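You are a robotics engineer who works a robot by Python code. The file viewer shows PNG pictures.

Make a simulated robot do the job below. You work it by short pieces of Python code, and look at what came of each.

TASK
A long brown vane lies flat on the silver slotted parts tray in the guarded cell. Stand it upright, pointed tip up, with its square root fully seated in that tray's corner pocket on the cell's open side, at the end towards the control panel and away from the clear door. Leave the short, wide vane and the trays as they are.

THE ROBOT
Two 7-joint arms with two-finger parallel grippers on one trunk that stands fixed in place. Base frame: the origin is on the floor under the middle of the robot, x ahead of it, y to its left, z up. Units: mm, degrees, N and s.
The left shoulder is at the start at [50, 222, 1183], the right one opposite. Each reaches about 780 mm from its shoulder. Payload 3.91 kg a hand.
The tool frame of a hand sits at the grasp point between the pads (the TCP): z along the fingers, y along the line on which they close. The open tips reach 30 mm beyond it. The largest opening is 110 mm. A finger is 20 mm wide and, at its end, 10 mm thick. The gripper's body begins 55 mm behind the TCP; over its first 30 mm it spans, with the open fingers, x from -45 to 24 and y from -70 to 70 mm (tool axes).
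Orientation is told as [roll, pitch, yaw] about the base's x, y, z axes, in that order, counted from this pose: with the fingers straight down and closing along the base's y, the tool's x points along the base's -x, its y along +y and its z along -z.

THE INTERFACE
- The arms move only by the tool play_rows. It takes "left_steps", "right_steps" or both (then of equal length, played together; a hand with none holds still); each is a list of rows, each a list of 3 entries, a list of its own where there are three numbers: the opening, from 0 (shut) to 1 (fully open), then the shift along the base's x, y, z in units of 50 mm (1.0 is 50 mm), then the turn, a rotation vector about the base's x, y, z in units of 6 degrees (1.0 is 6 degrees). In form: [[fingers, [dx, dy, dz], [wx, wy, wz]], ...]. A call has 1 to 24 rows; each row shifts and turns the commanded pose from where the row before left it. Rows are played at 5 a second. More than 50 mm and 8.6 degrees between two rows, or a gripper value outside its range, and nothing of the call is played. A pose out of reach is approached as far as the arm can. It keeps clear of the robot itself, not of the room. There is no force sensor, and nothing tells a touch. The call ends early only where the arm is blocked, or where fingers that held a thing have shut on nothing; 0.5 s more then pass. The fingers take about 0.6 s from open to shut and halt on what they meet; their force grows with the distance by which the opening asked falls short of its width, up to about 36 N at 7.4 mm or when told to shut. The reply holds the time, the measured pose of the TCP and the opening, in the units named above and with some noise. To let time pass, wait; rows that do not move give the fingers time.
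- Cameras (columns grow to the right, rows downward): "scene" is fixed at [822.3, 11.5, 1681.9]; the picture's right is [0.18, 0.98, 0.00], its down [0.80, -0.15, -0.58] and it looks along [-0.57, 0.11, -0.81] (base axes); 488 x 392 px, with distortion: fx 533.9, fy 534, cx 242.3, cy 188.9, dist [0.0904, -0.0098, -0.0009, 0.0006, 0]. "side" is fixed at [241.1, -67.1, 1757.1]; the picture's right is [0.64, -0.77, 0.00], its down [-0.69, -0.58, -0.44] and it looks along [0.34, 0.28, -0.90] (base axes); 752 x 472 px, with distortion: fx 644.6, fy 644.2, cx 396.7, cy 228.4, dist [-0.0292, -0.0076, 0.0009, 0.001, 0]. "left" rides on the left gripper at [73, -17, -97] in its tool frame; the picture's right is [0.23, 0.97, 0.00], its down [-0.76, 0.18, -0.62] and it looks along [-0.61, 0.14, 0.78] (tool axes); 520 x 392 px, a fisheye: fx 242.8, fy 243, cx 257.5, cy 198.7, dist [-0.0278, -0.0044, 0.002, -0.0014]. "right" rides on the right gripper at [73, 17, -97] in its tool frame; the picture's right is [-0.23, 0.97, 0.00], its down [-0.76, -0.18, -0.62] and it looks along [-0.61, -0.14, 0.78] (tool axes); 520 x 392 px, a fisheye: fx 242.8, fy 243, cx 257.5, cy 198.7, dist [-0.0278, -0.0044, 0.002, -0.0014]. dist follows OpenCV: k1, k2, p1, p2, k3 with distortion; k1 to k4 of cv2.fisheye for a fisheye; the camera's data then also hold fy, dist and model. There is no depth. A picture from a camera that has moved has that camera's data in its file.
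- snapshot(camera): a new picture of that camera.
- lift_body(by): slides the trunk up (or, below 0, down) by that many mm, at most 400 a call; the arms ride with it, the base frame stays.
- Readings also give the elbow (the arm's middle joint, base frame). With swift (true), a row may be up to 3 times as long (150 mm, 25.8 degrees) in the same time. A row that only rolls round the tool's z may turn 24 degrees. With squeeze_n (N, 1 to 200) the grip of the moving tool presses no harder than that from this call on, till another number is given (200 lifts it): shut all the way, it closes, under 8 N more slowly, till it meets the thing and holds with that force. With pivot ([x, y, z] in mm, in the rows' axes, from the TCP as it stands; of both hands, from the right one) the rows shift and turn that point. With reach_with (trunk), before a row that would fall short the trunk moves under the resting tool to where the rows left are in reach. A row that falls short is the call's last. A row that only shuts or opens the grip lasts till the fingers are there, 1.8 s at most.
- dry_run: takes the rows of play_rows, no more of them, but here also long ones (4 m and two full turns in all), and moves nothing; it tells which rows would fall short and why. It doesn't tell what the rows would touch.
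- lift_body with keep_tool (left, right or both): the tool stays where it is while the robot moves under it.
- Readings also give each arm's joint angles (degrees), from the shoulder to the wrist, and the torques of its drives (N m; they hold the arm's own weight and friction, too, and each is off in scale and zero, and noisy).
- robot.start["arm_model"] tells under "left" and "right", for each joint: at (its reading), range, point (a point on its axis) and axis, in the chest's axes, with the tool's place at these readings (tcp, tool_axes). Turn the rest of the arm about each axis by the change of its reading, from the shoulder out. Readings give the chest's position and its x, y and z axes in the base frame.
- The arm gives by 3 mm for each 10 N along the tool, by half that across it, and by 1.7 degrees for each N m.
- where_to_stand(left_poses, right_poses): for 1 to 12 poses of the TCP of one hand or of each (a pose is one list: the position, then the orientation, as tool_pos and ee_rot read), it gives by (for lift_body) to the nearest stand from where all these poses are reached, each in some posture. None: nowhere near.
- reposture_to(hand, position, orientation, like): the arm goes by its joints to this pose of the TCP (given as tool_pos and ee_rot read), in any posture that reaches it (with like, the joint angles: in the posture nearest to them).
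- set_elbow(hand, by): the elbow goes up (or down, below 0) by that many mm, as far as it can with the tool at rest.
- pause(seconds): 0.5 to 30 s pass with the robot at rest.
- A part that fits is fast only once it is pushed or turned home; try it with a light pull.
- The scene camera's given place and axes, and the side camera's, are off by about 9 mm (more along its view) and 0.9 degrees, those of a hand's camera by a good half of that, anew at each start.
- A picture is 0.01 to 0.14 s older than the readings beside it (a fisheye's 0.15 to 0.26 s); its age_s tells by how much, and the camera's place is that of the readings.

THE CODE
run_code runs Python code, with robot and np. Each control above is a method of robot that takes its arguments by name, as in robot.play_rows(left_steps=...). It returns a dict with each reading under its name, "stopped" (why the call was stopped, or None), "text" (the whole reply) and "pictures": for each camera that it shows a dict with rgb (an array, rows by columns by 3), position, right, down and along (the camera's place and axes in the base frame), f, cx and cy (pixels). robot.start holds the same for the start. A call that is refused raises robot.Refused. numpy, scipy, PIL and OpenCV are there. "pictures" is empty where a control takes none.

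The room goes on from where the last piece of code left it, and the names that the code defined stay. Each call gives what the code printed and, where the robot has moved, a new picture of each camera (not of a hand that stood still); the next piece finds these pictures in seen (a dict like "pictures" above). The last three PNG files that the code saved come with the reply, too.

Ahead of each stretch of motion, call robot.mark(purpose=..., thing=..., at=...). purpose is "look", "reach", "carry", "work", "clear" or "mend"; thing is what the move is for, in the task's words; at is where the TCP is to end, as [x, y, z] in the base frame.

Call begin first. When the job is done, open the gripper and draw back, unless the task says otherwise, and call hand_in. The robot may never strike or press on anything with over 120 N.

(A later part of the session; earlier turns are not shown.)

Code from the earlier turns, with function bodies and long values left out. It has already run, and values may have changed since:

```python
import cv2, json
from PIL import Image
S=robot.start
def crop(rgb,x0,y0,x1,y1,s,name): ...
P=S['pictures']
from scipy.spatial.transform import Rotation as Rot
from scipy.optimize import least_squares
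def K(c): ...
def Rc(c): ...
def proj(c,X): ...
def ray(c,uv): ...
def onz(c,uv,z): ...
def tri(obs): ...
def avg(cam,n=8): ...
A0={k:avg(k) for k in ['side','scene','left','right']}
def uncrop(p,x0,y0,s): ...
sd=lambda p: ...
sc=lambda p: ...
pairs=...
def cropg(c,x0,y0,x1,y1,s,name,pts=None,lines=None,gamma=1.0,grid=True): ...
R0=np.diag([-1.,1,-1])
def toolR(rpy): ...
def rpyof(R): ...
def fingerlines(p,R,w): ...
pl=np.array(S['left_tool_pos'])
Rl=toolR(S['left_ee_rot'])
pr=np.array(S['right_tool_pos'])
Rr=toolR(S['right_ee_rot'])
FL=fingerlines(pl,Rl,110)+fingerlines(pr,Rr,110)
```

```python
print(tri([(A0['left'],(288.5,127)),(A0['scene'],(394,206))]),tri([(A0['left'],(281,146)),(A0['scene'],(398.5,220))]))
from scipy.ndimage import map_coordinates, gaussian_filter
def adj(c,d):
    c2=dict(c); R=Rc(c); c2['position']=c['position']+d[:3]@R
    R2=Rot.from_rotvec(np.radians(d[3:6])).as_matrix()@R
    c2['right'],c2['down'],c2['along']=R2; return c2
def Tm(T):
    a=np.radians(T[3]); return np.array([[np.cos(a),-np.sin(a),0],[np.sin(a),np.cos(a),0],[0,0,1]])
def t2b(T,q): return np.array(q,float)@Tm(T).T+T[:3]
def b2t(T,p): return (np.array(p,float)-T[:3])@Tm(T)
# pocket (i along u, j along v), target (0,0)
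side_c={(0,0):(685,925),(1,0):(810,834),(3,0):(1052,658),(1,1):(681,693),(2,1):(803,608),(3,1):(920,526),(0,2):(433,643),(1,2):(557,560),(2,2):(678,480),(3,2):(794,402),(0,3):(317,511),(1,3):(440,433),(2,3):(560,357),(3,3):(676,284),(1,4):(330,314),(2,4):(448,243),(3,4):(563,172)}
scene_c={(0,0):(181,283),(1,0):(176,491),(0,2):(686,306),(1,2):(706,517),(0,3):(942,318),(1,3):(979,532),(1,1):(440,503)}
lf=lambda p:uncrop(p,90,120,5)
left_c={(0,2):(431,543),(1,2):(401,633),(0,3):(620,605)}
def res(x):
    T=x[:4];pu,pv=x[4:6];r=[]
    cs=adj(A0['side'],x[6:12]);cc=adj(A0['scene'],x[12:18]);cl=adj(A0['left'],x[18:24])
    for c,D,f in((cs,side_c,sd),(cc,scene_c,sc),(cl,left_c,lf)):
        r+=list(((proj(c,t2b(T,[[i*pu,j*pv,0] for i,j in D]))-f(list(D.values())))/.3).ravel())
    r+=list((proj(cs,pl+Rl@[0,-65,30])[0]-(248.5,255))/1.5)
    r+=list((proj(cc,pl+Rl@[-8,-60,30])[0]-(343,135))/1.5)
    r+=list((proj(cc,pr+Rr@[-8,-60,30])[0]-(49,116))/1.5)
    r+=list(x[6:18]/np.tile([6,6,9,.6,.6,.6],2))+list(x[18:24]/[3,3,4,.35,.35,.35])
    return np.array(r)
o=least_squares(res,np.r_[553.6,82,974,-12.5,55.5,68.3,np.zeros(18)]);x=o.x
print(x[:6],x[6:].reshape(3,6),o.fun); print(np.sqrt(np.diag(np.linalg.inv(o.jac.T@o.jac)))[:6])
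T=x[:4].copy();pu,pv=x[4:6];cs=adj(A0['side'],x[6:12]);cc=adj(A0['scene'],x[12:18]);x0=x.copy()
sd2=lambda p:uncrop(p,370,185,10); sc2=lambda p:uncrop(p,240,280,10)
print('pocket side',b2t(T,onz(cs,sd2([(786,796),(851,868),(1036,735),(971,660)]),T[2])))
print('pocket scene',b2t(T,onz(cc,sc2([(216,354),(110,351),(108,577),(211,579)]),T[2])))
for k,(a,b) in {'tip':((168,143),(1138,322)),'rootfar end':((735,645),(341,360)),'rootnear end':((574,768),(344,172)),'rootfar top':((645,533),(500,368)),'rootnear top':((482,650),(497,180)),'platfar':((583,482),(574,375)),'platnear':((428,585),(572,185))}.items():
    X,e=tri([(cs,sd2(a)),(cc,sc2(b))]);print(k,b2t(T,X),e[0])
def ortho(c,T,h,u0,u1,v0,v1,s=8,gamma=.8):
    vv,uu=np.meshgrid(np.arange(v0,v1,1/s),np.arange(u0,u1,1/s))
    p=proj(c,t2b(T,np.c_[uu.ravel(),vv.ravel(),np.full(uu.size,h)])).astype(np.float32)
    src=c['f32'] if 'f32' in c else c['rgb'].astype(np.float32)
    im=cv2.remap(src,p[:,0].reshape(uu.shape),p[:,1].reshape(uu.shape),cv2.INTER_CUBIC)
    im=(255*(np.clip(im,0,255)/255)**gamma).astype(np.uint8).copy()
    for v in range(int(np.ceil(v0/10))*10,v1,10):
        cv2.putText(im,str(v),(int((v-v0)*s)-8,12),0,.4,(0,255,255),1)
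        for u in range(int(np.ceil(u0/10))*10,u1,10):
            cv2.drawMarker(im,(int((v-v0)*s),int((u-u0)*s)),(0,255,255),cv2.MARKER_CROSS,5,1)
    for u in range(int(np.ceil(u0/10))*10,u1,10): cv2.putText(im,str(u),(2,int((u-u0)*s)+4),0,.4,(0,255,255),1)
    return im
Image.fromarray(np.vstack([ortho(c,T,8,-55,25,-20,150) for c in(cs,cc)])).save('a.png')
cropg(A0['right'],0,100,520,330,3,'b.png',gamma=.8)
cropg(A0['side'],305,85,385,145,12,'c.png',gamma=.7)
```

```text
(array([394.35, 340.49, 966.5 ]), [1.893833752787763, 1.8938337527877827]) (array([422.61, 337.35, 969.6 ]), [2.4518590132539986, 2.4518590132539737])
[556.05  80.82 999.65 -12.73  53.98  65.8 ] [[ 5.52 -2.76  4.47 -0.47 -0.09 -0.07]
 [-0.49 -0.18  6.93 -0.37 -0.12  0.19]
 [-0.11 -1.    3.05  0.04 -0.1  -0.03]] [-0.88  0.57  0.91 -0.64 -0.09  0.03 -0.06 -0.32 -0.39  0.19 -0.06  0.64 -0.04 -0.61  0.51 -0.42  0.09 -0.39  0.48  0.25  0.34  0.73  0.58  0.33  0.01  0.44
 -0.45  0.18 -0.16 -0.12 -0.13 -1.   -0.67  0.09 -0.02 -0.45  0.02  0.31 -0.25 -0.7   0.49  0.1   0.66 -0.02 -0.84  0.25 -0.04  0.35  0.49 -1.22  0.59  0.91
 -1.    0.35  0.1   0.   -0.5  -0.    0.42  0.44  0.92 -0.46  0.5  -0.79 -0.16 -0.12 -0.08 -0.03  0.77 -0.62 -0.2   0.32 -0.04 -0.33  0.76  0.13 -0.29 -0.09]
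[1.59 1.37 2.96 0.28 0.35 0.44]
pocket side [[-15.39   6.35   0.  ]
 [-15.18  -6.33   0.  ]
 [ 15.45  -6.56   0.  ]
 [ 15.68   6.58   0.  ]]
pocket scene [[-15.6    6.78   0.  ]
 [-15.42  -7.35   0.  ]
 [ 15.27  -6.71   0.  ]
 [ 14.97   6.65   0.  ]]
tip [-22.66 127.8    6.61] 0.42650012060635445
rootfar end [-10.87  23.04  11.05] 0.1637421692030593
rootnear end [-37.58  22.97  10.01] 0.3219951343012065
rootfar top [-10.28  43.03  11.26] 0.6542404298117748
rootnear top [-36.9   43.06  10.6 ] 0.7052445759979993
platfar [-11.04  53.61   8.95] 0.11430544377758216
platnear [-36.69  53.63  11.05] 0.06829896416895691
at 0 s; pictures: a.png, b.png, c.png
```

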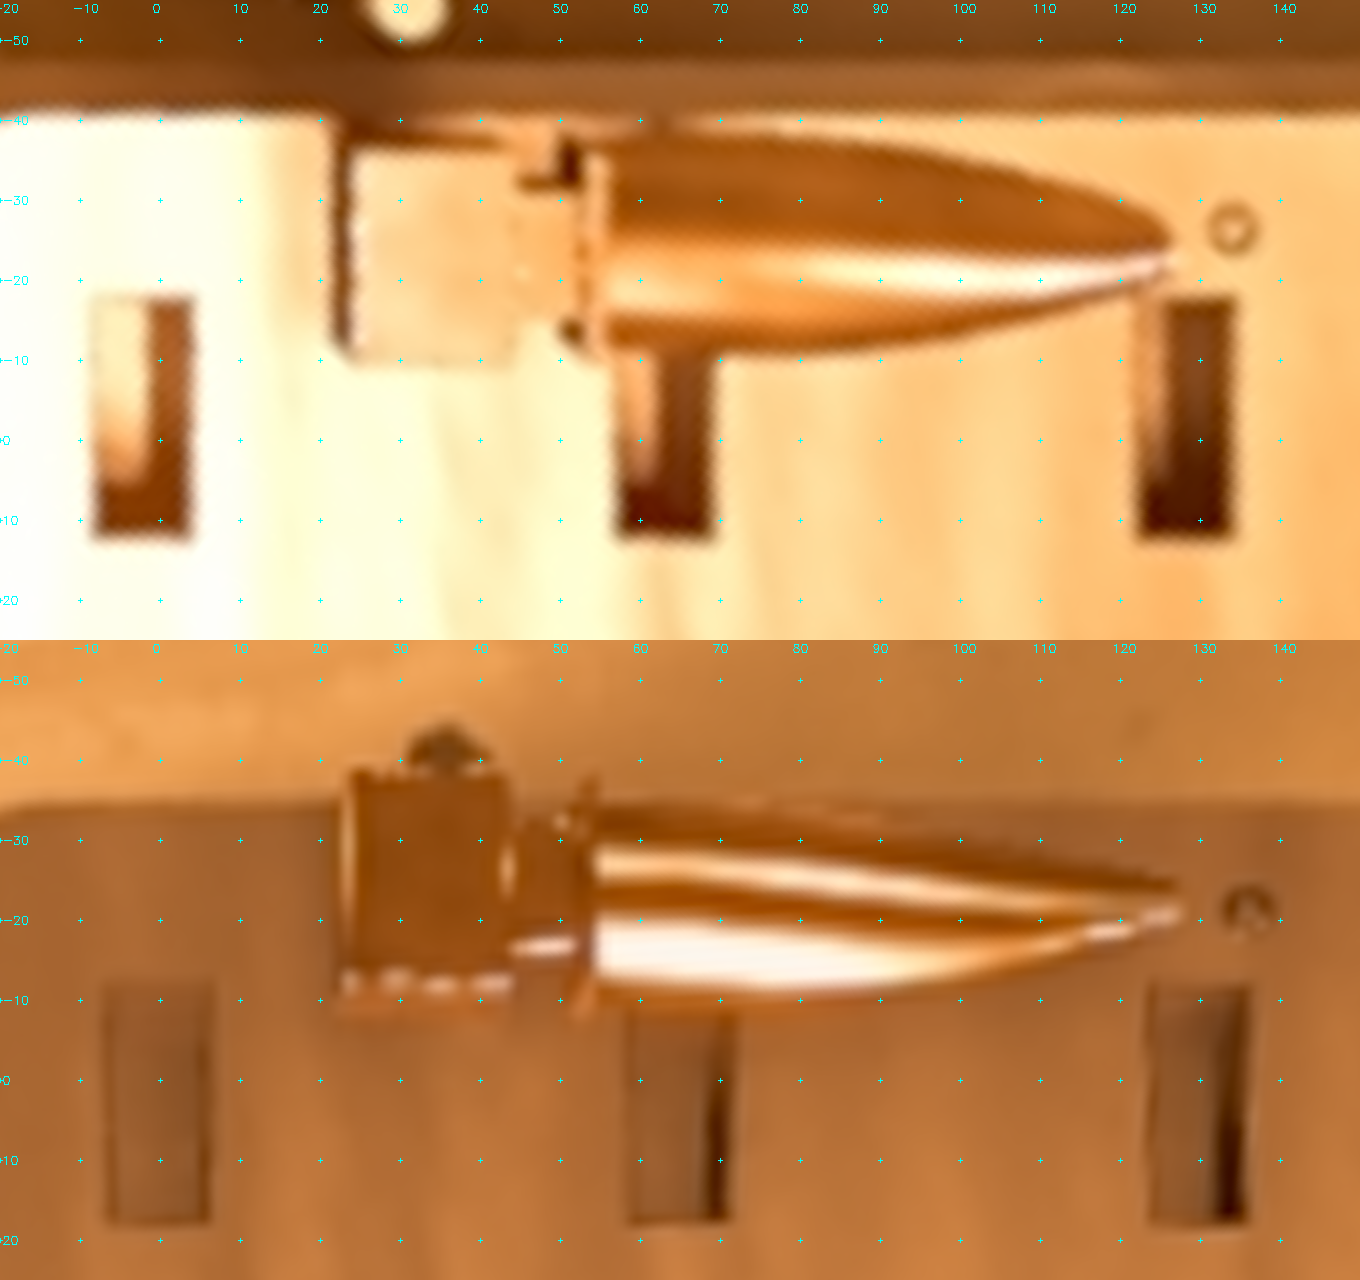

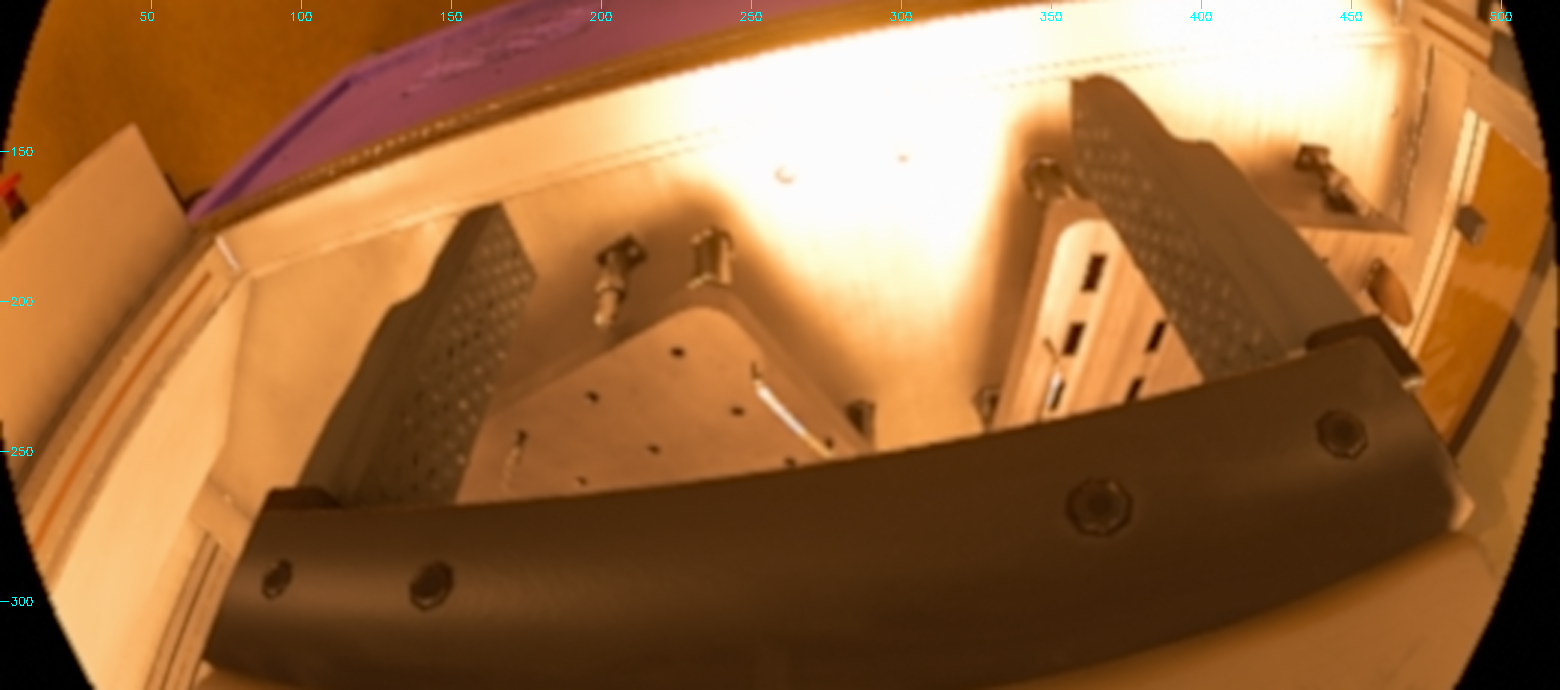

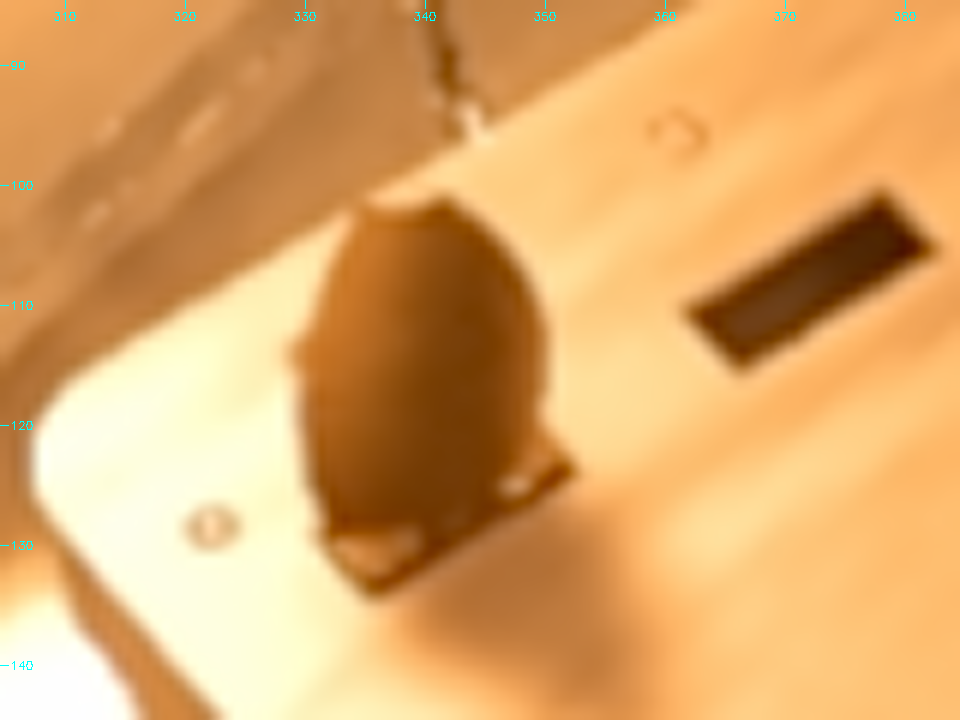

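```python
rt=lambda p:uncrop(p,0,100,3)
right_c={(0,0):(1094,272),(1,0):(1074,338)}
def res2(x):
    cr=adj(A0['right'],x[24:30])
    return np.r_[res(x[:24]),((proj(cr,t2b(x[:4],[[i*x[4],j*x[5],0] for i,j in right_c]))-rt(list(right_c.values())))/.4).ravel(),x[24:30]/[3,3,4,.35,.35,.35]]
o=least_squares(res2,np.r_[x0,np.zeros(6)]);x=o.x;print(x[:6],x[6:].reshape(-1,6),o.cost)
x1=x.copy();T=x[:4].copy();pu,pv=x[4:6];cs=adj(A0['side'],x[6:12]);cc=adj(A0['scene'],x[12:18]);cl=adj(A0['left'],x[18:24])
print('post',tri([(cl,(288.5,127)),(cc,(394,206))]),tri([(cl,(281,146)),(cc,(398.5,220))]))
AM=S['arm_model']['left']
def fk(q,chest=np.array([0,0,1183.5])):
    R=np.eye(3);t=np.zeros(3);pts=[]
    for i in range(7):
        p=np.array(AM['point'][i]);a=np.array(AM['axis'][i]);a=a/np.linalg.norm(a)
        pts.append(R@p+t+chest)
        Ri=Rot.from_rotvec(a*np.radians(q[i]-AM['at'][i])).as_matrix()
        t=t+R@(p-Ri@p);R=R@Ri
    return R@AM['tcp']+t+chest,R@np.array(AM['tool_axes']).T,np.array(pts)
rng_=np.array(AM['range'])
def ik(p,R,q0,el=None,chest=np.array([0,0,1183.5])):
    def f(q):
        a,b,pts=fk(q,chest); r=np.r_[a-p,Rot.from_matrix(b@R.T).as_rotvec()*300]
        return np.r_[r,(pts[3]-el)*.01,(q-q0)*.0005] if el is not None else np.r_[r,(q-q0)*.01]
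    o=least_squares(f,np.clip(q0,rng_[:,0]+.1,rng_[:,1]-.1),bounds=(rng_[:,0],rng_[:,1]));return o.x,np.linalg.norm(o.fun[:6])
def Rtilt(T,th,camdown=True):
    M=Tm(T);u,v,z=M.T;t=np.radians(th)
    d=-np.sin(t)*v-np.cos(t)*z; xx=(np.cos(t)*v-np.sin(t)*z)*(1 if camdown else -1)
    return np.c_[xx,np.cross(d,xx),d]
def postdist(pts):
    s=np.linspace(0,1,40)[:,None];L=np.vstack([pts[1]+(pts[3]-pts[1])*s,pts[3]+(pts[5]-pts[3])*s])
    dx=np.maximum(np.maximum(395-L[:,0],L[:,0]-435),0);dy=np.maximum(330-L[:,1],0);return np.hypot(dx,dy).min()
q0=np.array(S['left_joint angles'])
for th in (30,40):
  Rg=Rtilt(T,th);pg=t2b(T,[-24,53,6])-30*Rg[:,2];Rp=Rtilt(T,90-th,False);pp=t2b(T,[0,0,11])-30*Rp[:,2]
  print(th,pg,rpyof(Rg),pp,rpyof(Rp))
  for el in ([300,230,1400],[300,400,1350],[300,450,1183],[300,400,1000],[300,230,1000]):
    q,e=ik(pg,Rg,q0,np.array(el));pts=fk(q)[2];print(' g',q,round(e,1),pts[3],round(postdist(pts)))
    q2=q.copy();q2[6]-=180*np.sign(q[6]);q,e=ik(pp,Rp,q2,np.array(el));pts=fk(q)[2];print('   p',q,round(e,1),pts[3],round(postdist(pts)))
def rowsto(p0,R0_,p1,R1,g,n):
    w=np.degrees(Rot.from_matrix(R1@R0_.T).as_rotvec())
    return [[float(g),list((p1-p0)/50/n),list(w/6/n)] for i in range(n)]
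Rg=Rtilt(T,30);pg=t2b(T,[-24,53,6])-30*Rg[:,2]
pm=np.array([370,190,1170.])
r=robot.dry_run(left_steps=rowsto(pl,Rl,pm,Rl,.6,3)+rowsto(pm,Rl,pg,Rg,.6,15));print(r)
```

```text
[ 555.73   81.4  1000.05  -12.66   53.92   65.73] [[ 5.49 -2.81  5.06 -0.48 -0.06 -0.01]
 [-0.09 -0.17  7.54 -0.4  -0.11  0.26]
 [ 0.14 -1.02  2.99  0.04 -0.12 -0.01]
 [-2.43  1.48  3.07  0.1   0.33 -0.07]] 10.910581426634238
post (array([391.19, 338.97, 975.63]), [1.7997212536520266, 1.7997212536519962]) (array([418.68, 336.18, 977.86]), [2.3035267962389385, 2.3035267962390087])
30 [ 547.22  153.01 1032.03] [   0.    -30.   -102.66] [ 561.42  106.75 1026.05] [-0.   60.   77.34]
 g [-66.   147.    50.27  72.64 149.32 -65.36 -85.21] 22.4 [ 290.86  371.43 1276.75] 6
   p [-66.   142.3   52.48  80.84 164.   -57.06  90.76] 97.2 [ 278.91  391.7  1272.09] 5
 g [-66.   147.    50.27  72.64 149.32 -65.36 -85.21] 22.4 [ 290.86  371.43 1276.75] 6
   p [-66.   142.29  52.48  80.84 164.   -57.06  90.76] 97.2 [ 278.91  391.72 1272.08] 5
 g [-66.   147.    50.27  72.64 149.33 -65.36 -85.21] 22.4 [ 290.86  371.43 1276.75] 6
   p [-66.   142.29  52.48  80.84 164.   -57.06  90.75] 97.2 [ 278.9   391.72 1272.08] 5
 g [-66.   147.    50.27  72.64 149.33 -65.36 -85.22] 22.4 [ 290.86  371.43 1276.75] 6
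   p [-66.   142.29  52.48  80.84 164.   -57.06  90.75] 97.2 [ 278.9   391.72 1272.08] 5
 g [-66.   147.    50.27  72.64 149.33 -65.36 -85.21] 22.4 [ 290.86  371.43 1276.75] 6
   p [-66.   142.29  52.48  80.84 164.   -57.06  90.76] 97.2 [ 278.91  391.71 1272.08] 5
40 [ 548.16  157.19 1029.03] [   0.    -40.   -102.66] [ 560.77  103.82 1030.33] [ 0.   50.   77.34]
 g [-66.   147.    44.43  70.09 164.   -65.52 -95.74] 23.9 [ 290.79  372.59 1275.08] 0
   p [-66.   147.    49.97  76.07 164.   -59.05  89.99] 62.5 [ 290.86  371.49 1276.66] 12
 g [-66.   147.    44.43  70.09 164.   -65.52 -95.74] 23.9 [ 290.79  372.59 1275.08] 0
   p [-66.   147.    49.97  76.07 164.   -59.05  89.99] 62.5 [ 290.86  371.49 1276.66] 12
 g [-66.   147.    44.43  70.09 164.   -65.52 -95.74] 23.9 [ 290.79  372.59 1275.08] 0
   p [-66.   147.    49.97  76.07 164.   -59.05  89.99] 62.5 [ 290.86  371.49 1276.66] 12
 g [-66.   147.    44.43  70.09 164.   -65.52 -95.74] 23.9 [ 290.79  372.59 1275.08] 0
   p [-66.   147.    49.97  76.07 164.   -59.05  89.99] 62.5 [ 290.86  371.49 1276.66] 12
 g [-66.   147.    44.43  70.09 164.   -65.52 -95.74] 23.9 [ 290.79  372.59 1275.08] 0
   p [-66.   147.    49.97  76.07 164.   -59.05  89.99] 62.5 [ 290.86  371.49 1276.66] 12
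{'stopped': None, 'text': 'left hand would fall short: row 17, 18 (row 17: joint 1, 2 at its end (1 is at the shoulder); short by 6.0 mm and 2.0 degrees; another posture of the arm reaches the last pose; with reach_with the robot looks for a place from which the rows are in reach)', 'left hand would fall short': 'row 17, 18 (row 17: joint 1, 2 at its end (1 is at the shoulder); short by 6.0 mm and 2.0 degrees; another posture of the arm reaches the last pose; with reach_with the robot looks for a place from which the rows are in reach)', 'pictures': {}}
at 0 s; pictures: scene, side
```

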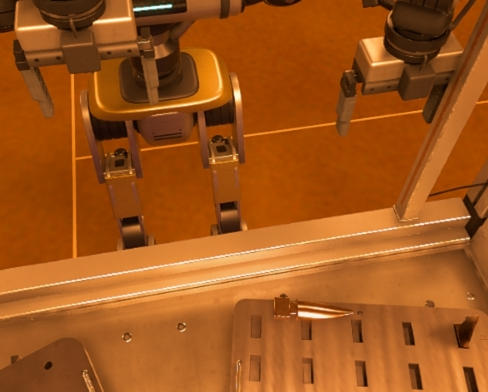

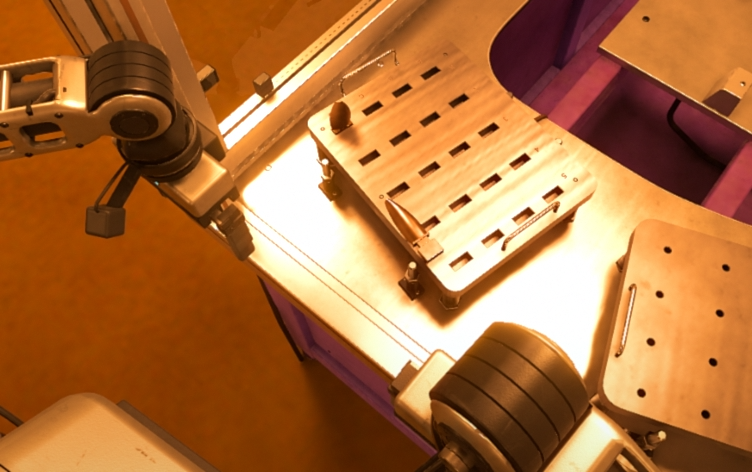

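```python
for th in (30,40):
  Rg=Rtilt(T,th);pg=t2b(T,[-24,53,6])-30*Rg[:,2];Rp=Rtilt(T,90-th,False);pp=t2b(T,[0,0,11])-30*Rp[:,2]
  Rp2=Rtilt(T,th-90,True);pp2=t2b(T,[0,0,11])-30*Rp2[:,2]
  print(th)
  for el,qs in (([300,230,1400],[115,5,-140]),([300,320,1350],[110,20,-130]),([300,450,1183],[90,25,-90]),([300,300,1000],[65,15,-30]),([300,230,1000],[60,0,0])):
   for qw in ([55,140,-65,-85],[55,-40,65,95],[55,10,-90,-85]):
    q,e=ik(pg,Rg,np.array(qs+qw,float),np.array(el));pts=fk(q)[2]
    if e>1: continue
    print(' g',q,round(e,1),pts[3],round(postdist(pts)))
    q2=q.copy();q2[6]-=180*np.sign(q[6]);q2,e=ik(pp,Rp,q2,np.array(el));pts=fk(q2)[2];print('   p',q2,round(e,1),pts[3],round(postdist(pts)))
    q2,e=ik(pp2,Rp2,q,np.array(el));pts=fk(q2)[2];print('   p2',q2,round(e,1),pts[3],round(postdist(pts)))
```

```text
5.59] 0.1 [ 318.07   92.42 1200.22] 247
 g [ 115.44   23.54 -141.5    63.65  164.    -67.56  -93.98] 0.0 [ 307.61  329.66 1288.71] 27
   p [  90.44   26.84 -107.86   47.07  164.    -78.54   82.01] 0.0 [ 324.19  339.62 1179.47] 9
   p2 [  96.46  -23.   -132.8    34.85   84.45 -108.51  -54.41] 0.1 [ 318.07   92.42 1200.19] 247
 g [ 115.44   23.54 -141.5    63.65  164.    -67.56  -93.98] 0.0 [ 307.61  329.67 1288.71] 27
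   p [  90.45   26.85 -107.86   47.08  164.    -78.53   82.01] 0.0 [ 324.18  339.64 1179.48] 9
   p2 [  94.95  -21.82 -127.44   34.84   78.44 -110.38  -54.71] 0.1 [ 320.44   96.83 1194.71] 243
 g [ 117.28   21.18 -147.     63.67  -10.03   66.87   82.84] 0.0 [ 307.83  319.6  1297.59] 34
   p [ 102.81   18.06 -147.     47.11   21.13   79.18 -113.13] 0.0 [ 332.92  304.14 1230.65] 34
   p2 [  94.96  -21.82 -127.48   34.85 -101.52  110.36  125.29] 0.1 [ 320.44   96.84 1194.74] 243
 g [ 115.44   23.54 -141.5    63.65  164.    -67.56  -93.98] 0.0 [ 307.61  329.67 1288.71] 27
   p [  90.45   26.85 -107.86   47.08  164.    -78.53   82.01] 0.0 [ 324.18  339.64 1179.48] 9
   p2 [  94.95  -21.82 -127.44   34.84   78.44 -110.38  -54.71] 0.1 [ 320.44   96.83 1194.71] 243
 g [ 90.33  33.84 -87.83  63.65 117.95 -83.48 -73.97] 0.0 [ 308.32  371.36 1185.71] 1
   p [ 86.88  27.6  -98.6   47.09 155.81 -79.68  85.23] 0.0 [ 322.35  342.57 1165.63] 7
   p2 [  90.57  -19.41 -113.51   34.84   62.32 -115.    -56.5 ] 0.1 [ 324.69  106.01 1178.26] 234
 g [ 90.33  33.84 -87.85  63.66 -62.04  83.47 106.03] 0.0 [ 308.31  371.38 1185.72] 1
   p [ 86.88  27.6  -98.62  47.11 -24.18  79.67 -94.77] 0.0 [ 322.34  342.59 1165.64] 7
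   p2 [  90.57  -19.4  -113.49   34.84 -117.7   115.    123.5 ] 0.1 [ 324.7   106.04 1178.23] 234
 g [ 90.31  33.84 -87.79  63.65 117.92 -83.5  -73.96] 0.0 [ 308.32  371.36 1185.63] 1
   p [ 86.88  27.6  -98.6   47.09 155.81 -79.68  85.23] 0.0 [ 322.35  342.57 1165.63] 7
   p2 [  90.57  -19.41 -113.51   34.84   62.32 -115.    -56.5 ] 0.1 [ 324.69  106.01 1178.26] 234
 g [  62.76   16.03  -22.47   63.66   65.23 -115.    -73.1 ] 0.0 [ 314.66  297.01 1068.  ] 48
   p [  61.29   12.01  -16.57   47.09   83.66 -105.47   99.76] 0.0 [ 315.56  278.52 1059.86] 55
   p2 [  90.55  -19.43 -113.48   34.79   62.27 -115.    -56.53] 0.0 [ 324.64  105.9  1178.15] 234
 g [  62.76   16.02  -22.46   63.65 -114.78  115.    106.9 ] 0.0 [ 314.66  296.97 1067.97] 48
   p [ 61.29  12.01 -16.58  47.09 -96.33 105.46 -80.24] 0.0 [ 315.55  278.52 1059.84] 55
   p2 [  90.54  -19.42 -113.47   34.79 -117.74  115.    123.47] 0.0 [ 324.66  105.94 1178.13] 234
 g [  62.76   16.03  -22.47   63.66   65.23 -115.    -73.1 ] 0.0 [ 314.66  297.01 1068.  ] 48
   p [  61.29   12.01  -16.57   47.09   83.66 -105.47   99.76] 0.0 [ 315.56  278.52 1059.86] 55
   p2 [  90.55  -19.43 -113.48   34.79   62.27 -115.    -56.53] 0.0 [ 324.64  105.9  1178.15] 234
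 g [  62.76   16.02  -22.46   63.65   65.23 -115.    -73.1 ] 0.0 [ 314.66  297.   1068.  ] 48
   p [  60.43    2.32    6.5    47.09   59.67 -115.     96.4 ] 0.0 [ 318.36  236.49 1054.04] 80
   p2 [  90.55  -19.44 -113.48   34.77   62.26 -115.    -56.54] 0.0 [ 324.63  105.88 1178.13] 234
 g [  62.76   16.02  -22.46   63.65 -114.78  115.    106.9 ] 0.0 [ 314.66  296.96 1067.97] 48
   p [  60.43    2.31    6.51   47.09 -120.34  115.    -83.61] 0.0 [ 318.36  236.45 1054.03] 80
   p2 [  90.54  -19.43 -113.47   34.78 -117.75  115.    123.46] 0.0 [ 324.64  105.91 1178.11] 234
 g [  62.76   16.02  -22.46   63.65   65.23 -115.    -73.1 ] 0.0 [ 314.66  297.   1068.  ] 48
   p [  60.43    2.32    6.5    47.09   59.67 -115.     96.4 ] 0.0 [ 318.36  236.49 1054.04] 80
   p2 [  90.55  -19.44 -113.48   34.77   62.26 -115.    -56.54] 0.0 [ 324.63  105.88 1178.13] 234
40
 g [ 108.28   28.92 -131.98   59.74  164.    -71.75  -96.85] 0.0 [ 308.39  353.12 1254.74] 2
   p [  98.67   25.26 -118.67   51.91  164.    -73.97   84.77] 0.0 [ 324.93  333.36 1215.7 ] 19
   p2 [ 105.57  -21.02 -141.03   42.6   104.48  -98.66  -52.57] 0.0 [ 317.45  103.69 1241.86] 238
 g [ 113.44   23.49 -147.     59.77   -0.91   70.65   75.45] 0.0 [ 311.08  330.86 1278.43] 16
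   p [ 107.93   17.24 -147.     51.94   12.33   73.55 -107.89] 0.0 [ 328.67  300.04 1256.05] 43
   p2 [ 105.57  -21.03 -141.06   42.61  -75.49   98.64  127.43] 0.0 [ 317.45  103.69 1241.89] 238
 g [ 108.28   28.92 -131.98   59.74  164.    -71.75  -96.85] 0.0 [ 308.39  353.12 1254.74] 2
   p [  98.67   25.26 -118.67   51.91  164.    -73.97   84.77] 0.0 [ 324.93  333.36 1215.7 ] 19
   p2 [ 105.57  -21.02 -141.03   42.6   104.48  -98.66  -52.57] 0.0 [ 317.45  103.69 1241.86] 238
 g [ 108.28   28.92 -131.98   59.75  164.    -71.75  -96.85] 0.0 [ 308.39  353.13 1254.74] 2
   p [  98.67   25.26 -118.67   51.92  164.    -73.96   84.77] 0.0 [ 324.93  333.38 1215.7 ] 19
   p2 [ 100.3   -16.38 -124.8    42.6    86.8  -105.67  -51.86] 0.0 [ 328.45  122.55 1222.48] 218
 g [ 113.44   23.49 -147.     59.77   -0.91   70.64   75.45] 0.0 [ 311.08  330.87 1278.44] 16
   p [ 107.93   17.24 -147.     51.94   12.33   73.55 -107.89] 0.0 [ 328.67  300.04 1256.05] 43
   p2 [ 100.3   -16.38 -124.83   42.61  -93.18  105.65  128.14] 0.0 [ 328.45  122.56 1222.5 ] 218
 g [ 108.28   28.92 -131.98   59.75  164.    -71.75  -96.85] 0.0 [ 308.39  353.13 1254.74] 2
   p [  98.67   25.26 -118.67   51.92  164.    -73.96   84.77] 0.0 [ 324.93  333.38 1215.7 ] 19
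   p2 [ 100.3   -16.38 -124.8    42.6    86.8  -105.67  -51.86] 0.0 [ 328.45  122.55 1222.48] 218
 g [ 89.68  35.23 -91.3   59.75 130.04 -81.33 -81.78] 0.0 [ 304.62  377.59 1181.58] 0
   p [ 88.5   27.95 -94.1   51.92 142.   -78.42  93.74] 0.0 [ 322.12  344.1  1174.92] 12
   p2 [  91.39  -12.61 -102.22   42.61   61.09 -115.    -54.72] 0.1 [ 336.2   138.16 1186.2 ] 201
 g [ 89.68  35.24 -91.32  59.76 -49.94  81.31  98.22] 0.0 [ 304.61  377.61 1181.59] 0
   p [ 88.5   27.95 -94.12  51.94 -37.99  78.4  -86.26] 0.0 [ 322.11  344.12 1174.93] 12
   p2 [  91.39  -12.61 -102.21   42.61 -118.92  115.    125.27] 0.1 [ 336.21  138.19 1186.17] 201
 g [ 89.65  35.23 -91.25  59.75 130.01 -81.34 -81.77] 0.0 [ 304.62  377.59 1181.49] 0
   p [ 88.5   27.95 -94.1   51.92 142.   -78.42  93.74] 0.0 [ 322.12  344.1  1174.92] 12
   p2 [  91.39  -12.61 -102.22   42.61   61.09 -115.    -54.72] 0.1 [ 336.2   138.16 1186.2 ] 201
 g [  60.62   15.    -15.04   59.75   67.86 -115.    -76.51] 0.0 [ 311.13  294.2  1058.57] 41
   p [  62.6    11.34  -18.49   51.93   76.22 -107.18  103.58] 0.0 [ 318.89  274.51 1065.42] 63
   p2 [  91.38  -12.63 -102.2    42.58   61.07 -115.    -54.74] 0.0 [ 336.18  138.09 1186.15] 201
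 g [  60.61   14.99  -15.04   59.75 -112.16  115.    103.49] 0.0 [ 311.13  294.16 1058.54] 41
   p [  62.6    11.35  -18.51   51.93 -103.77  107.17  -76.41] 0.0 [ 318.88  274.52 1065.4 ] 63
   p2 [  91.37  -12.62 -102.19   42.58 -118.95  115.    125.25] 0.0 [ 336.19  138.11 1186.11] 201
 g [  60.62   15.    -15.04   59.75   67.86 -115.    -76.51] 0.0 [ 311.13  294.2  1058.57] 41
   p [  62.6    11.34  -18.49   51.93   76.22 -107.18  103.58] 0.0 [ 318.89  274.51 1065.42] 63
   p2 [  91.38  -12.63 -102.2    42.58   61.07 -115.    -54.74] 0.0 [ 336.18  138.09 1186.15] 201
 g [  60.62   15.    -15.04   59.75   67.85 -115.    -76.51] 0.0 [ 311.13  294.19 1058.57] 41
   p [  61.2     3.24   -0.99   51.93   57.74 -115.    100.03] 0.0 [ 320.01  238.65 1057.79] 88
   p2 [  91.38  -12.63 -102.2    42.57   61.06 -115.    -54.75] 0.0 [ 336.17  138.06 1186.14] 201
 g [  60.61   14.99  -15.03   59.75 -112.16  115.    103.49] 0.0 [ 311.13  294.15 1058.54] 41
   p [  61.19    3.23   -0.98   51.92 -122.27  115.    -79.98] 0.0 [ 320.01  238.61 1057.78] 88
   p2 [  91.37  -12.63 -102.19   42.57 -118.95  115.    125.25] 0.0 [ 336.18  138.09 1186.1 ] 201
 g [  60.62   15.    -15.04   59.75   67.85 -115.    -76.51] 0.0 [ 311.13  294.19 1058.57] 41
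   p [  61.2     3.24   -0.99   51.93   57.74 -115.    100.03] 0.0 [ 320.01  238.65 1057.79] 88
   p2 [  91.38  -12.63 -102.2    42.57   61.06 -115.    -54.75] 0.0 [ 336.17  138.06 1186.14] 201
at 0 s; pictures: none, as the robot has not moved
```

```python
def postdist(pts):
    s=np.linspace(0,1,60)[:,None];L=np.vstack([pts[1]+(pts[3]-pts[1])*s,pts[3]+(pts[5]-pts[3])*s,pts[4]+(pts[5]-pts[4])*s])
    dx=np.maximum(np.maximum(390-L[:,0],L[:,0]-422),0);dy=np.maximum(337-L[:,1],0);return np.hypot(dx,dy).min()
def ikm(p,R,q0,el,ch,m=5):
    def f(q):
        a,b,pts=fk(q,ch); return np.r_[a-p,Rot.from_matrix(b@R.T).as_rotvec()*300,(pts[3]-el)*.01]
    o=least_squares(f,np.clip(q0,rng_[:,0]+m+.1,rng_[:,1]-m-.1),bounds=(rng_[:,0]+m,rng_[:,1]-m));return o.x,np.linalg.norm(o.fun[:6])
np.set_printoptions(precision=0)
for th in (15,20,25,30):
  Rg=Rtilt(T,th);pg=t2b(T,[-24,53,6])-30*Rg[:,2];Rp=Rtilt(T,90-th,False);pp=t2b(T,[0,0,11])-30*Rp[:,2]
  Rp2=Rtilt(T,th-90,True);pp2=t2b(T,[0,0,11])-30*Rp2[:,2]
  for cz in (1240,1183,1100,1020):
    ch=np.array([0,0,cz])
    for nm,el,qs in (('up',[300,200,1450],[115,20,-140,60,150,-65,-85]),('upF',[300,200,1450],[115,20,-140,60,-20,65,85]),('dn',[300,200,900],[60,15,-20,60,65,-110,-75])):
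        if nm=='dn' and cz<1180: continue
        q,e=ikm(pg,Rg,np.array(qs,float),np.array(el),ch);s=f'{th} {cz} {nm} g {q} e{e:.0f} d{postdist(fk(q,ch)[2]):.0f}'
        q2=q.copy();q2[6]-=180*np.sign(q[6]);q2,e=ikm(pp,Rp,q2,np.array(el),ch);s+=f' | p e{e:.0f} d{postdist(fk(q2,ch)[2]):.0f}'
        q2,e=ikm(pp2,Rp2,q,np.array(el),ch,2);s+=f' | p2 e{e:.0f} {q2}'
        print(s)
np.set_printoptions(precision=2)
cropg(A0['side'],0,0,300,260,4,'a.png',lines=[proj(cs,[[a,b,z] for z in np.linspace(977,1500,10)]) for a,b in((391,338),(420,338),(391,368))])
```

```text
15 1240 up g [ 113.   19. -142.   68.  148.  -60.  -82.] e0 d59 | p e0 d32 | p2 e31 [  82.  -21. -126.   34.   58. -113.  -52.]
15 1240 upF g [ 113.   19. -142.   68.  -32.   60.   98.] e0 d59 | p e0 d46 | p2 e31 [  82.  -21. -126.   34. -122.  113.  128.]
15 1240 dn g [  61.   17.  -35.   68.   58. -110.  -71.] e0 d65 | p e0 d74 | p2 e31 [  82.  -21. -126.   34.   58. -113.  -52.]
15 1183 up g [ 120.   18. -142.   68.  151.  -66.  -82.] e0 d61 | p e0 d7 | p2 e30 [  94.  -21. -134.   42.   73. -113.  -51.]
15 1183 upF g [ 120.   18. -142.   68.  -29.   66.   98.] e0 d61 | p e0 d29 | p2 e30 [  94.  -21. -134.   42. -107.  113.  129.]
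15 1183 dn g [  71.   21.  -45.   68.   71. -110.  -65.] e0 d49 | p e0 d67 | p2 e30 [  94.  -21. -134.   42.   73. -113.  -51.]
15 1100 up g [ 127.   17. -142.   63.  155.  -76.  -82.] e0 d67 | p e0 d0 | p2 e29 [ 108.  -21. -137.   49.   84. -113.  -54.]
15 1100 upF g [ 127.   17. -142.   63.  -25.   76.   98.] e0 d67 | p e0 d20 | p2 e29 [ 108.  -21. -137.   49.  -96.  113.  126.]
15 1020 up g [ 131.   13. -142.   52.  159.  -89.  -83.] e0 d80 | p e0 d0 | p2 e32 [ 119.  -21. -138.   49.   88. -113.  -62.]
15 1020 upF g [ 131.   13. -142.   52.  -21.   89.   96.] e0 d81 | p e0 d20 | p2 e32 [ 119.  -21. -138.   49.  -92.  113.  118.]
20 1240 up g [ 112.   20. -142.   67.  153.  -60.  -87.] e0 d48 | p e0 d22 | p2 e21 [  82.  -21. -121.   33.   56. -113.  -53.]
20 1240 upF g [ 112.   20. -142.   67.  -27.   60.   93.] e0 d48 | p e0 d40 | p2 e20 [  82.  -21. -121.   33. -124.  113.  127.]
20 1240 dn g [  59.   17.  -31.   67.   60. -110.  -73.] e0 d60 | p e0 d79 | p2 e21 [  82.  -21. -121.   33.   56. -113.  -53.]
20 1183 up g [ 119.   20. -142.   67.  155.  -66.  -86.] e0 d48 | p e0 d5 | p2 e19 [  94.  -21. -130.   40.   73. -113.  -52.]
20 1183 upF g [ 119.   20. -142.   67.  -25.   66.   94.] e0 d48 | p e0 d28 | p2 e19 [  94.  -21. -130.   40. -107.  113.  128.]
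20 1183 dn g [  69.   21.  -40.   67.   72. -110.  -67.] e0 d45 | p e0 d69 | p2 e19 [  94.  -21. -130.   40.   73. -113.  -52.]
20 1100 up g [ 126.   19. -142.   62.  159.  -76.  -85.] e0 d54 | p e0 d0 | p2 e20 [ 108.  -21. -134.   46.   85. -113.  -56.]
20 1100 upF g [ 126.   19. -142.   62.  -21.   76.   95.] e0 d54 | p e0 d22 | p2 e20 [ 108.  -21. -134.   46.  -95.  113.  124.]
20 1020 up g [ 129.   16. -138.   51.  159.  -89.  -84.] e0 d63 | p e0 d0 | p2 e24 [ 119.  -21. -136.   46.   91. -113.  -63.]
20 1020 upF g [ 130.   15. -142.   51.  -17.   89.   95.] e0 d68 | p e0 d24 | p2 e24 [ 119.  -21. -136.   46.  -89.  113.  117.]
25 1240 up g [ 111.   22. -142.   65.  159.  -61.  -92.] e0 d37 | p e0 d17 | p2 e10 [  81.  -21. -114.   31.   52. -113.  -55.]
25 1240 upF g [ 111.   22. -142.   65.  -21.   61.   88.] e0 d37 | p e0 d38 | p2 e10 [  81.  -21. -114.   31. -128.  113.  125.]
25 1240 dn g [  58.   16.  -27.   65.   61. -110.  -75.] e0 d55 | p e0 d82 | p2 e10 [  81.  -21. -114.   30.   52. -113.  -55.]
25 1183 up g [ 117.   22. -141.   65.  159.  -67.  -90.] e0 d36 | p e0 d4 | p2 e8 [  93.  -21. -126.   37.   72. -113.  -54.]
25 1183 upF g [ 117.   22. -142.   65.  -20.   66.   90.] e0 d37 | p e0 d29 | p2 e8 [  93.  -21. -126.   37. -108.  113.  126.]
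25 1183 dn g [  67.   21.  -36.   65.   73. -110.  -69.] e0 d40 | p e0 d70 | p2 e8 [  93.  -21. -126.   37.   72. -113.  -54.]
25 1100 up g [ 123.   22. -138.   61.  159.  -77.  -86.] e0 d37 | p e0 d0 | p2 e10 [ 108.  -21. -132.   42.   86. -113.  -57.]
25 1100 upF g [ 125.   20. -142.   61.  -17.   76.   92.] e0 d43 | p e0 d25 | p2 e10 [ 107.  -21. -132.   42.  -94.  113.  123.]
25 1020 up g [ 127.   19. -134.   51.  159.  -90.  -84.] e0 d47 | p e0 d5 | p2 e17 [ 118.  -21. -134.   43.   93. -113.  -65.]
25 1020 upF g [ 129.   17. -142.   51.  -13.   89.   93.] e0 d56 | p e0 d29 | p2 e17 [ 118.  -21. -134.   43.  -87.  113.  115.]
30 1240 up g [ 108.   25. -138.   63.  159.  -63.  -95.] e0 d22 | p e0 d16 | p2 e1 [  79.  -21. -103.   28.   45. -113.  -58.]
30 1240 upF g [ 109.   23. -142.   63.  -16.   62.   83.] e0 d27 | p e0 d39 | p2 e1 [  79.  -21. -103.   28. -135.  113.  122.]
30 1240 dn g [  57.   16.  -23.   63.   62. -110.  -78.] e0 d51 | p e0 d86 | p2 e1 [  79.  -21. -103.   28.   44. -113.  -58.]
30 1183 up g [ 114.   25. -137.   64.  159.  -68.  -91.] e0 d20 | p e0 d6 | p2 e0 [  94.  -21. -123.   35.   74. -112.  -55.]
30 1183 upF g [ 116.   23. -142.   64.  -15.   68.   86.] e0 d27 | p e0 d31 | p2 e0 [  94.  -21. -123.   35. -106.  112.  125.]
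30 1183 dn g [  65.   21.  -32.   64.   74. -110.  -71.] e0 d35 | p e0 d72 | p2 e0 [  93.  -20. -120.   35.   70. -113.  -56.]
30 1100 up g [ 120.   25. -134.   60.  159.  -78.  -87.] e0 d22 | p e0 d3 | p2 e1 [ 107.  -21. -129.   38.   86. -113.  -59.]
30 1100 upF g [ 123.   22. -142.   60.  -13.   77.   89.] e0 d31 | p e0 d29 | p2 e1 [ 107.  -21. -129.   38.  -94.  113.  121.]
30 1020 up g [ 124.   22. -129.   50.  159.  -90.  -84.] e0 d32 | p e0 d11 | p2 e10 [ 118.  -21. -133.   39.   95. -113.  -66.]
30 1020 upF g [ 128.   18. -142.   50.  -10.   89.   91.] e0 d45 | p e0 d36 | p2 e10 [ 118.  -21. -133.   39.  -85.  113.  114.]
at 0 s; pictures: a.png
```

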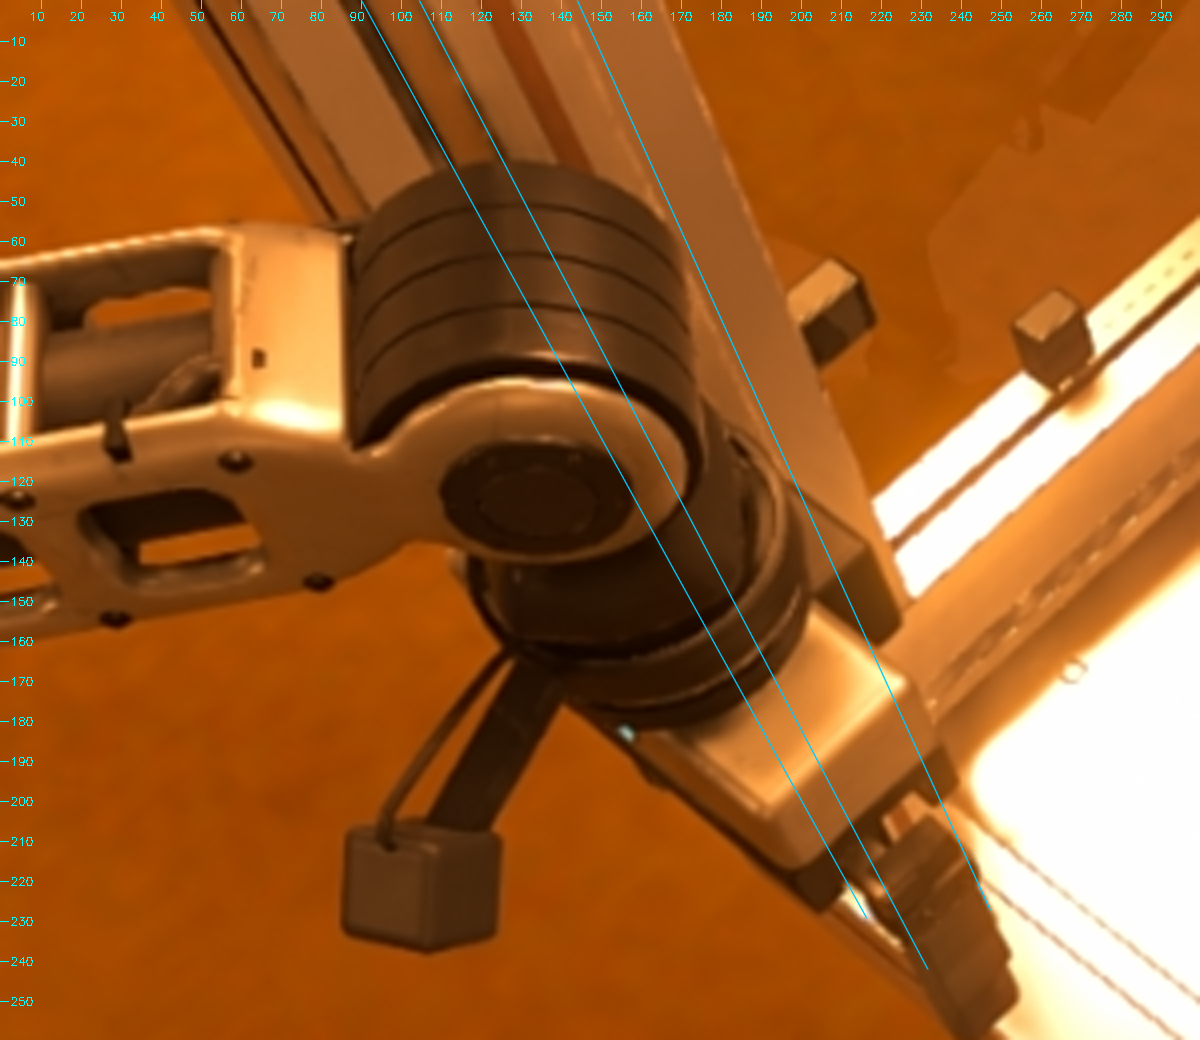

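```python
import itertools
def boxpts(xs,ys,zs,n=4): return np.array(list(itertools.product(*[np.linspace(a,b,n) for a,b in(xs,ys,zs)])))
GP=np.vstack([boxpts((-26,26),(-62,62),(-110,-55),6),boxpts((-45,-24),(-20,20),(-100,-55)),boxpts((60,102),(-38,-2),(-128,-86)),boxpts((-11,11),(55,70),(-70,30)),boxpts((-11,11),(-70,-55),(-70,30)),boxpts((-33,33),(-33,33),(-222,-110))])
def dbox(P,lo,hi): return np.linalg.norm(np.maximum(np.maximum(np.array(lo)-P,P-np.array(hi)),0),axis=1).min()
ch=np.array([0,0,1240.])
def clear(q,ch=ch):
    p,R,pts=fk(q,ch);G=GP@R.T+p
    return dict(tcp=p.round(),el=pts[3].round(),post=round(dbox(G,(388,336,0),(470,480,3000))),arm=round(postdist(pts)),tab=round(dbox(G,(385,-900,0),(1000,500,1000))),rh=round(dbox(G,(230,-140,ch[2]+30),(385,5,ch[2]+300))),body=round(dbox(G,(-150,-170,0),(130,170,1700))))
def sim(qa,qb,n=11):
    for s in np.linspace(0,1,n): print(round(s,2),clear(qa+(qb-qa)*s))
Rg=Rtilt(T,30);pg=t2b(T,[-24,53,6])-30*Rg[:,2]
Rh=Rot.from_rotvec(Tm(T)[:,1]*np.radians(-15)).as_matrix()@Rtilt(T,25);ph=t2b(T,[-30,20,80])-30*Rh[:,2]
qh,e=ikm(ph,Rh,np.array([60,15,-20,60,65,-110,-75.]),np.array([300,200,900]),ch);print(ph,qh,e)
sim(q0,qh)
for pa in ([330,200,1227],[300,170,1200]):
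    qa,e=ik(np.array(pa),Rl,q0,chest=ch);print(pa,qa,e);sim(qa,qh)
```

```text
[ 526.76  121.41 1106.31] [  55.06   16.71  -21.63   87.06   59.85 -110.    -67.22] 0.028601017168305924
0.0 {'tcp': array([ 362.,  293., 1227.]), 'el': array([ 121.,  452., 1416.]), 'post': 0, 'arm': 52, 'tab': 197, 'rh': 218, 'body': 155}
0.1 {'tcp': array([ 368.,  350., 1229.]), 'el': array([  91.,  485., 1375.]), 'post': 0, 'arm': 41, 'tab': 196, 'rh': 277, 'body': 197}
0.2 {'tcp': array([ 369.,  396., 1216.]), 'el': array([  72.,  507., 1325.]), 'post': 0, 'arm': 53, 'tab': 177, 'rh': 324, 'body': 242}
0.3 {'tcp': array([ 374.,  427., 1189.]), 'el': array([  67.,  519., 1269.]), 'post': 0, 'arm': 58, 'tab': 147, 'rh': 359, 'body': 282}
0.4 {'tcp': array([ 385.,  437., 1153.]), 'el': array([  76.,  518., 1213.]), 'post': 0, 'arm': 52, 'tab': 110, 'rh': 379, 'body': 302}
0.5 {'tcp': array([ 405.,  426., 1117.]), 'el': array([  98.,  506., 1162.]), 'post': 0, 'arm': 33, 'tab': 73, 'rh': 383, 'body': 305}
0.6 {'tcp': array([ 432.,  394., 1087.]), 'el': array([ 132.,  483., 1119.]), 'post': 0, 'arm': 3, 'tab': 45, 'rh': 370, 'body': 305}
0.7 {'tcp': array([ 463.,  344., 1069.]), 'el': array([ 173.,  449., 1090.]), 'post': 0, 'arm': 0, 'tab': 30, 'rh': 341, 'body': 304}
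0.8 {'tcp': array([ 493.,  278., 1066.]), 'el': array([ 217.,  406., 1075.]), 'post': 0, 'arm': 0, 'tab': 34, 'rh': 299, 'body': 308}
0.9 {'tcp': array([ 516.,  202., 1079.]), 'el': array([ 260.,  356., 1076.]), 'post': 0, 'arm': 9, 'tab': 39, 'rh': 243, 'body': 311}
1.0 {'tcp': array([ 527.,  121., 1106.]), 'el': array([ 296.,  301., 1091.]), 'post': 69, 'arm': 64, 'tab': 57, 'rh': 172, 'body': 315}
[330, 200, 1227] [-17.97 138.32  41.35 119.02 136.28 -79.47  50.08] 0.0006841290700358587
0.0 {'tcp': array([ 330.,  200., 1227.]), 'el': array([ 136.,  410., 1455.]), 'post': 81, 'arm': 134, 'tab': 202, 'rh': 125, 'body': 98}
0.1 {'tcp': array([ 354.,  265., 1250.]), 'el': array([ 100.,  456., 1419.]), 'post': 15, 'arm': 86, 'tab': 217, 'rh': 190, 'body': 125}
0.2 {'tcp': array([ 366.,  328., 1254.]), 'el': array([  75.,  490., 1369.]), 'post': 0, 'arm': 71, 'tab': 216, 'rh': 251, 'body': 178}
0.3 {'tcp': array([ 374.,  379., 1239.]), 'el': array([  64.,  512., 1310.]), 'post': 0, 'arm': 76, 'tab': 198, 'rh': 302, 'body': 234}
0.4 {'tcp': array([ 385.,  410., 1206.]), 'el': array([  68.,  520., 1248.]), 'post': 0, 'arm': 71, 'tab': 165, 'rh': 338, 'body': 278}
0.5 {'tcp': array([ 404.,  417., 1166.]), 'el': array([  88.,  514., 1188.]), 'post': 0, 'arm': 54, 'tab': 124, 'rh': 356, 'body': 297}
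0.6 {'tcp': array([ 430.,  398., 1126.]), 'el': array([ 122.,  493., 1138.]), 'post': 0, 'arm': 23, 'tab': 86, 'rh': 357, 'body': 306}
0.7 {'tcp': array([ 462.,  353., 1097.]), 'el': array([ 165.,  460., 1101.]), 'post': 0, 'arm': 0, 'tab': 60, 'rh': 338, 'body': 308}
0.8 {'tcp': array([ 493.,  288., 1082.]), 'el': array([ 212.,  415., 1080.]), 'post': 0, 'arm': 0, 'tab': 50, 'rh': 299, 'body': 309}
0.9 {'tcp': array([ 516.,  208., 1086.]), 'el': array([ 258.,  361., 1077.]), 'post': 0, 'arm': 4, 'tab': 46, 'rh': 245, 'body': 311}
1.0 {'tcp': array([ 527.,  121., 1106.]), 'el': array([ 296.,  301., 1091.]), 'post': 69, 'arm': 64, 'tab': 57, 'rh': 172, 'body': 315}
[300, 170, 1200] [-18.14 141.22  43.17 127.3  137.1  -72.16  57.61] 0.0011713581224552442
0.0 {'tcp': array([ 300.,  170., 1200.]), 'el': array([ 139.,  398., 1464.]), 'post': 121, 'arm': 166, 'tab': 185, 'rh': 95, 'body': 68}
0.1 {'tcp': array([ 336.,  228., 1233.]), 'el': array([ 102.,  447., 1429.]), 'post': 52, 'arm': 126, 'tab': 202, 'rh': 155, 'body': 90}
0.2 {'tcp': array([ 358.,  289., 1248.]), 'el': array([  76.,  485., 1380.]), 'post': 1, 'arm': 88, 'tab': 210, 'rh': 214, 'body': 142}
0.3 {'tcp': array([ 373.,  345., 1243.]), 'el': array([  63.,  509., 1320.]), 'post': 0, 'arm': 87, 'tab': 203, 'rh': 268, 'body': 203}
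0.4 {'tcp': array([ 387.,  384., 1219.]), 'el': array([  66.,  520., 1257.]), 'post': 0, 'arm': 81, 'tab': 179, 'rh': 310, 'body': 254}
0.5 {'tcp': array([ 406.,  399., 1182.]), 'el': array([  85.,  515., 1196.]), 'post': 0, 'arm': 63, 'tab': 143, 'rh': 335, 'body': 283}
0.6 {'tcp': array([ 433.,  387., 1143.]), 'el': array([ 119.,  496., 1143.]), 'post': 0, 'arm': 32, 'tab': 105, 'rh': 341, 'body': 298}
0.7 {'tcp': array([ 464.,  348., 1110.]), 'el': array([ 162.,  463., 1104.]), 'post': 0, 'arm': 0, 'tab': 76, 'rh': 329, 'body': 304}
0.8 {'tcp': array([ 494.,  286., 1091.]), 'el': array([ 211.,  418., 1082.]), 'post': 0, 'arm': 0, 'tab': 58, 'rh': 294, 'body': 307}
0.9 {'tcp': array([ 517.,  208., 1090.]), 'el': array([ 257.,  363., 1078.]), 'post': 0, 'arm': 3, 'tab': 49, 'rh': 243, 'body': 310}
1.0 {'tcp': array([ 527.,  121., 1106.]), 'el': array([ 296.,  301., 1091.]), 'post': 69, 'arm': 64, 'tab': 57, 'rh': 172, 'body': 315}
at 0 s; pictures: none, as the robot has not moved
```

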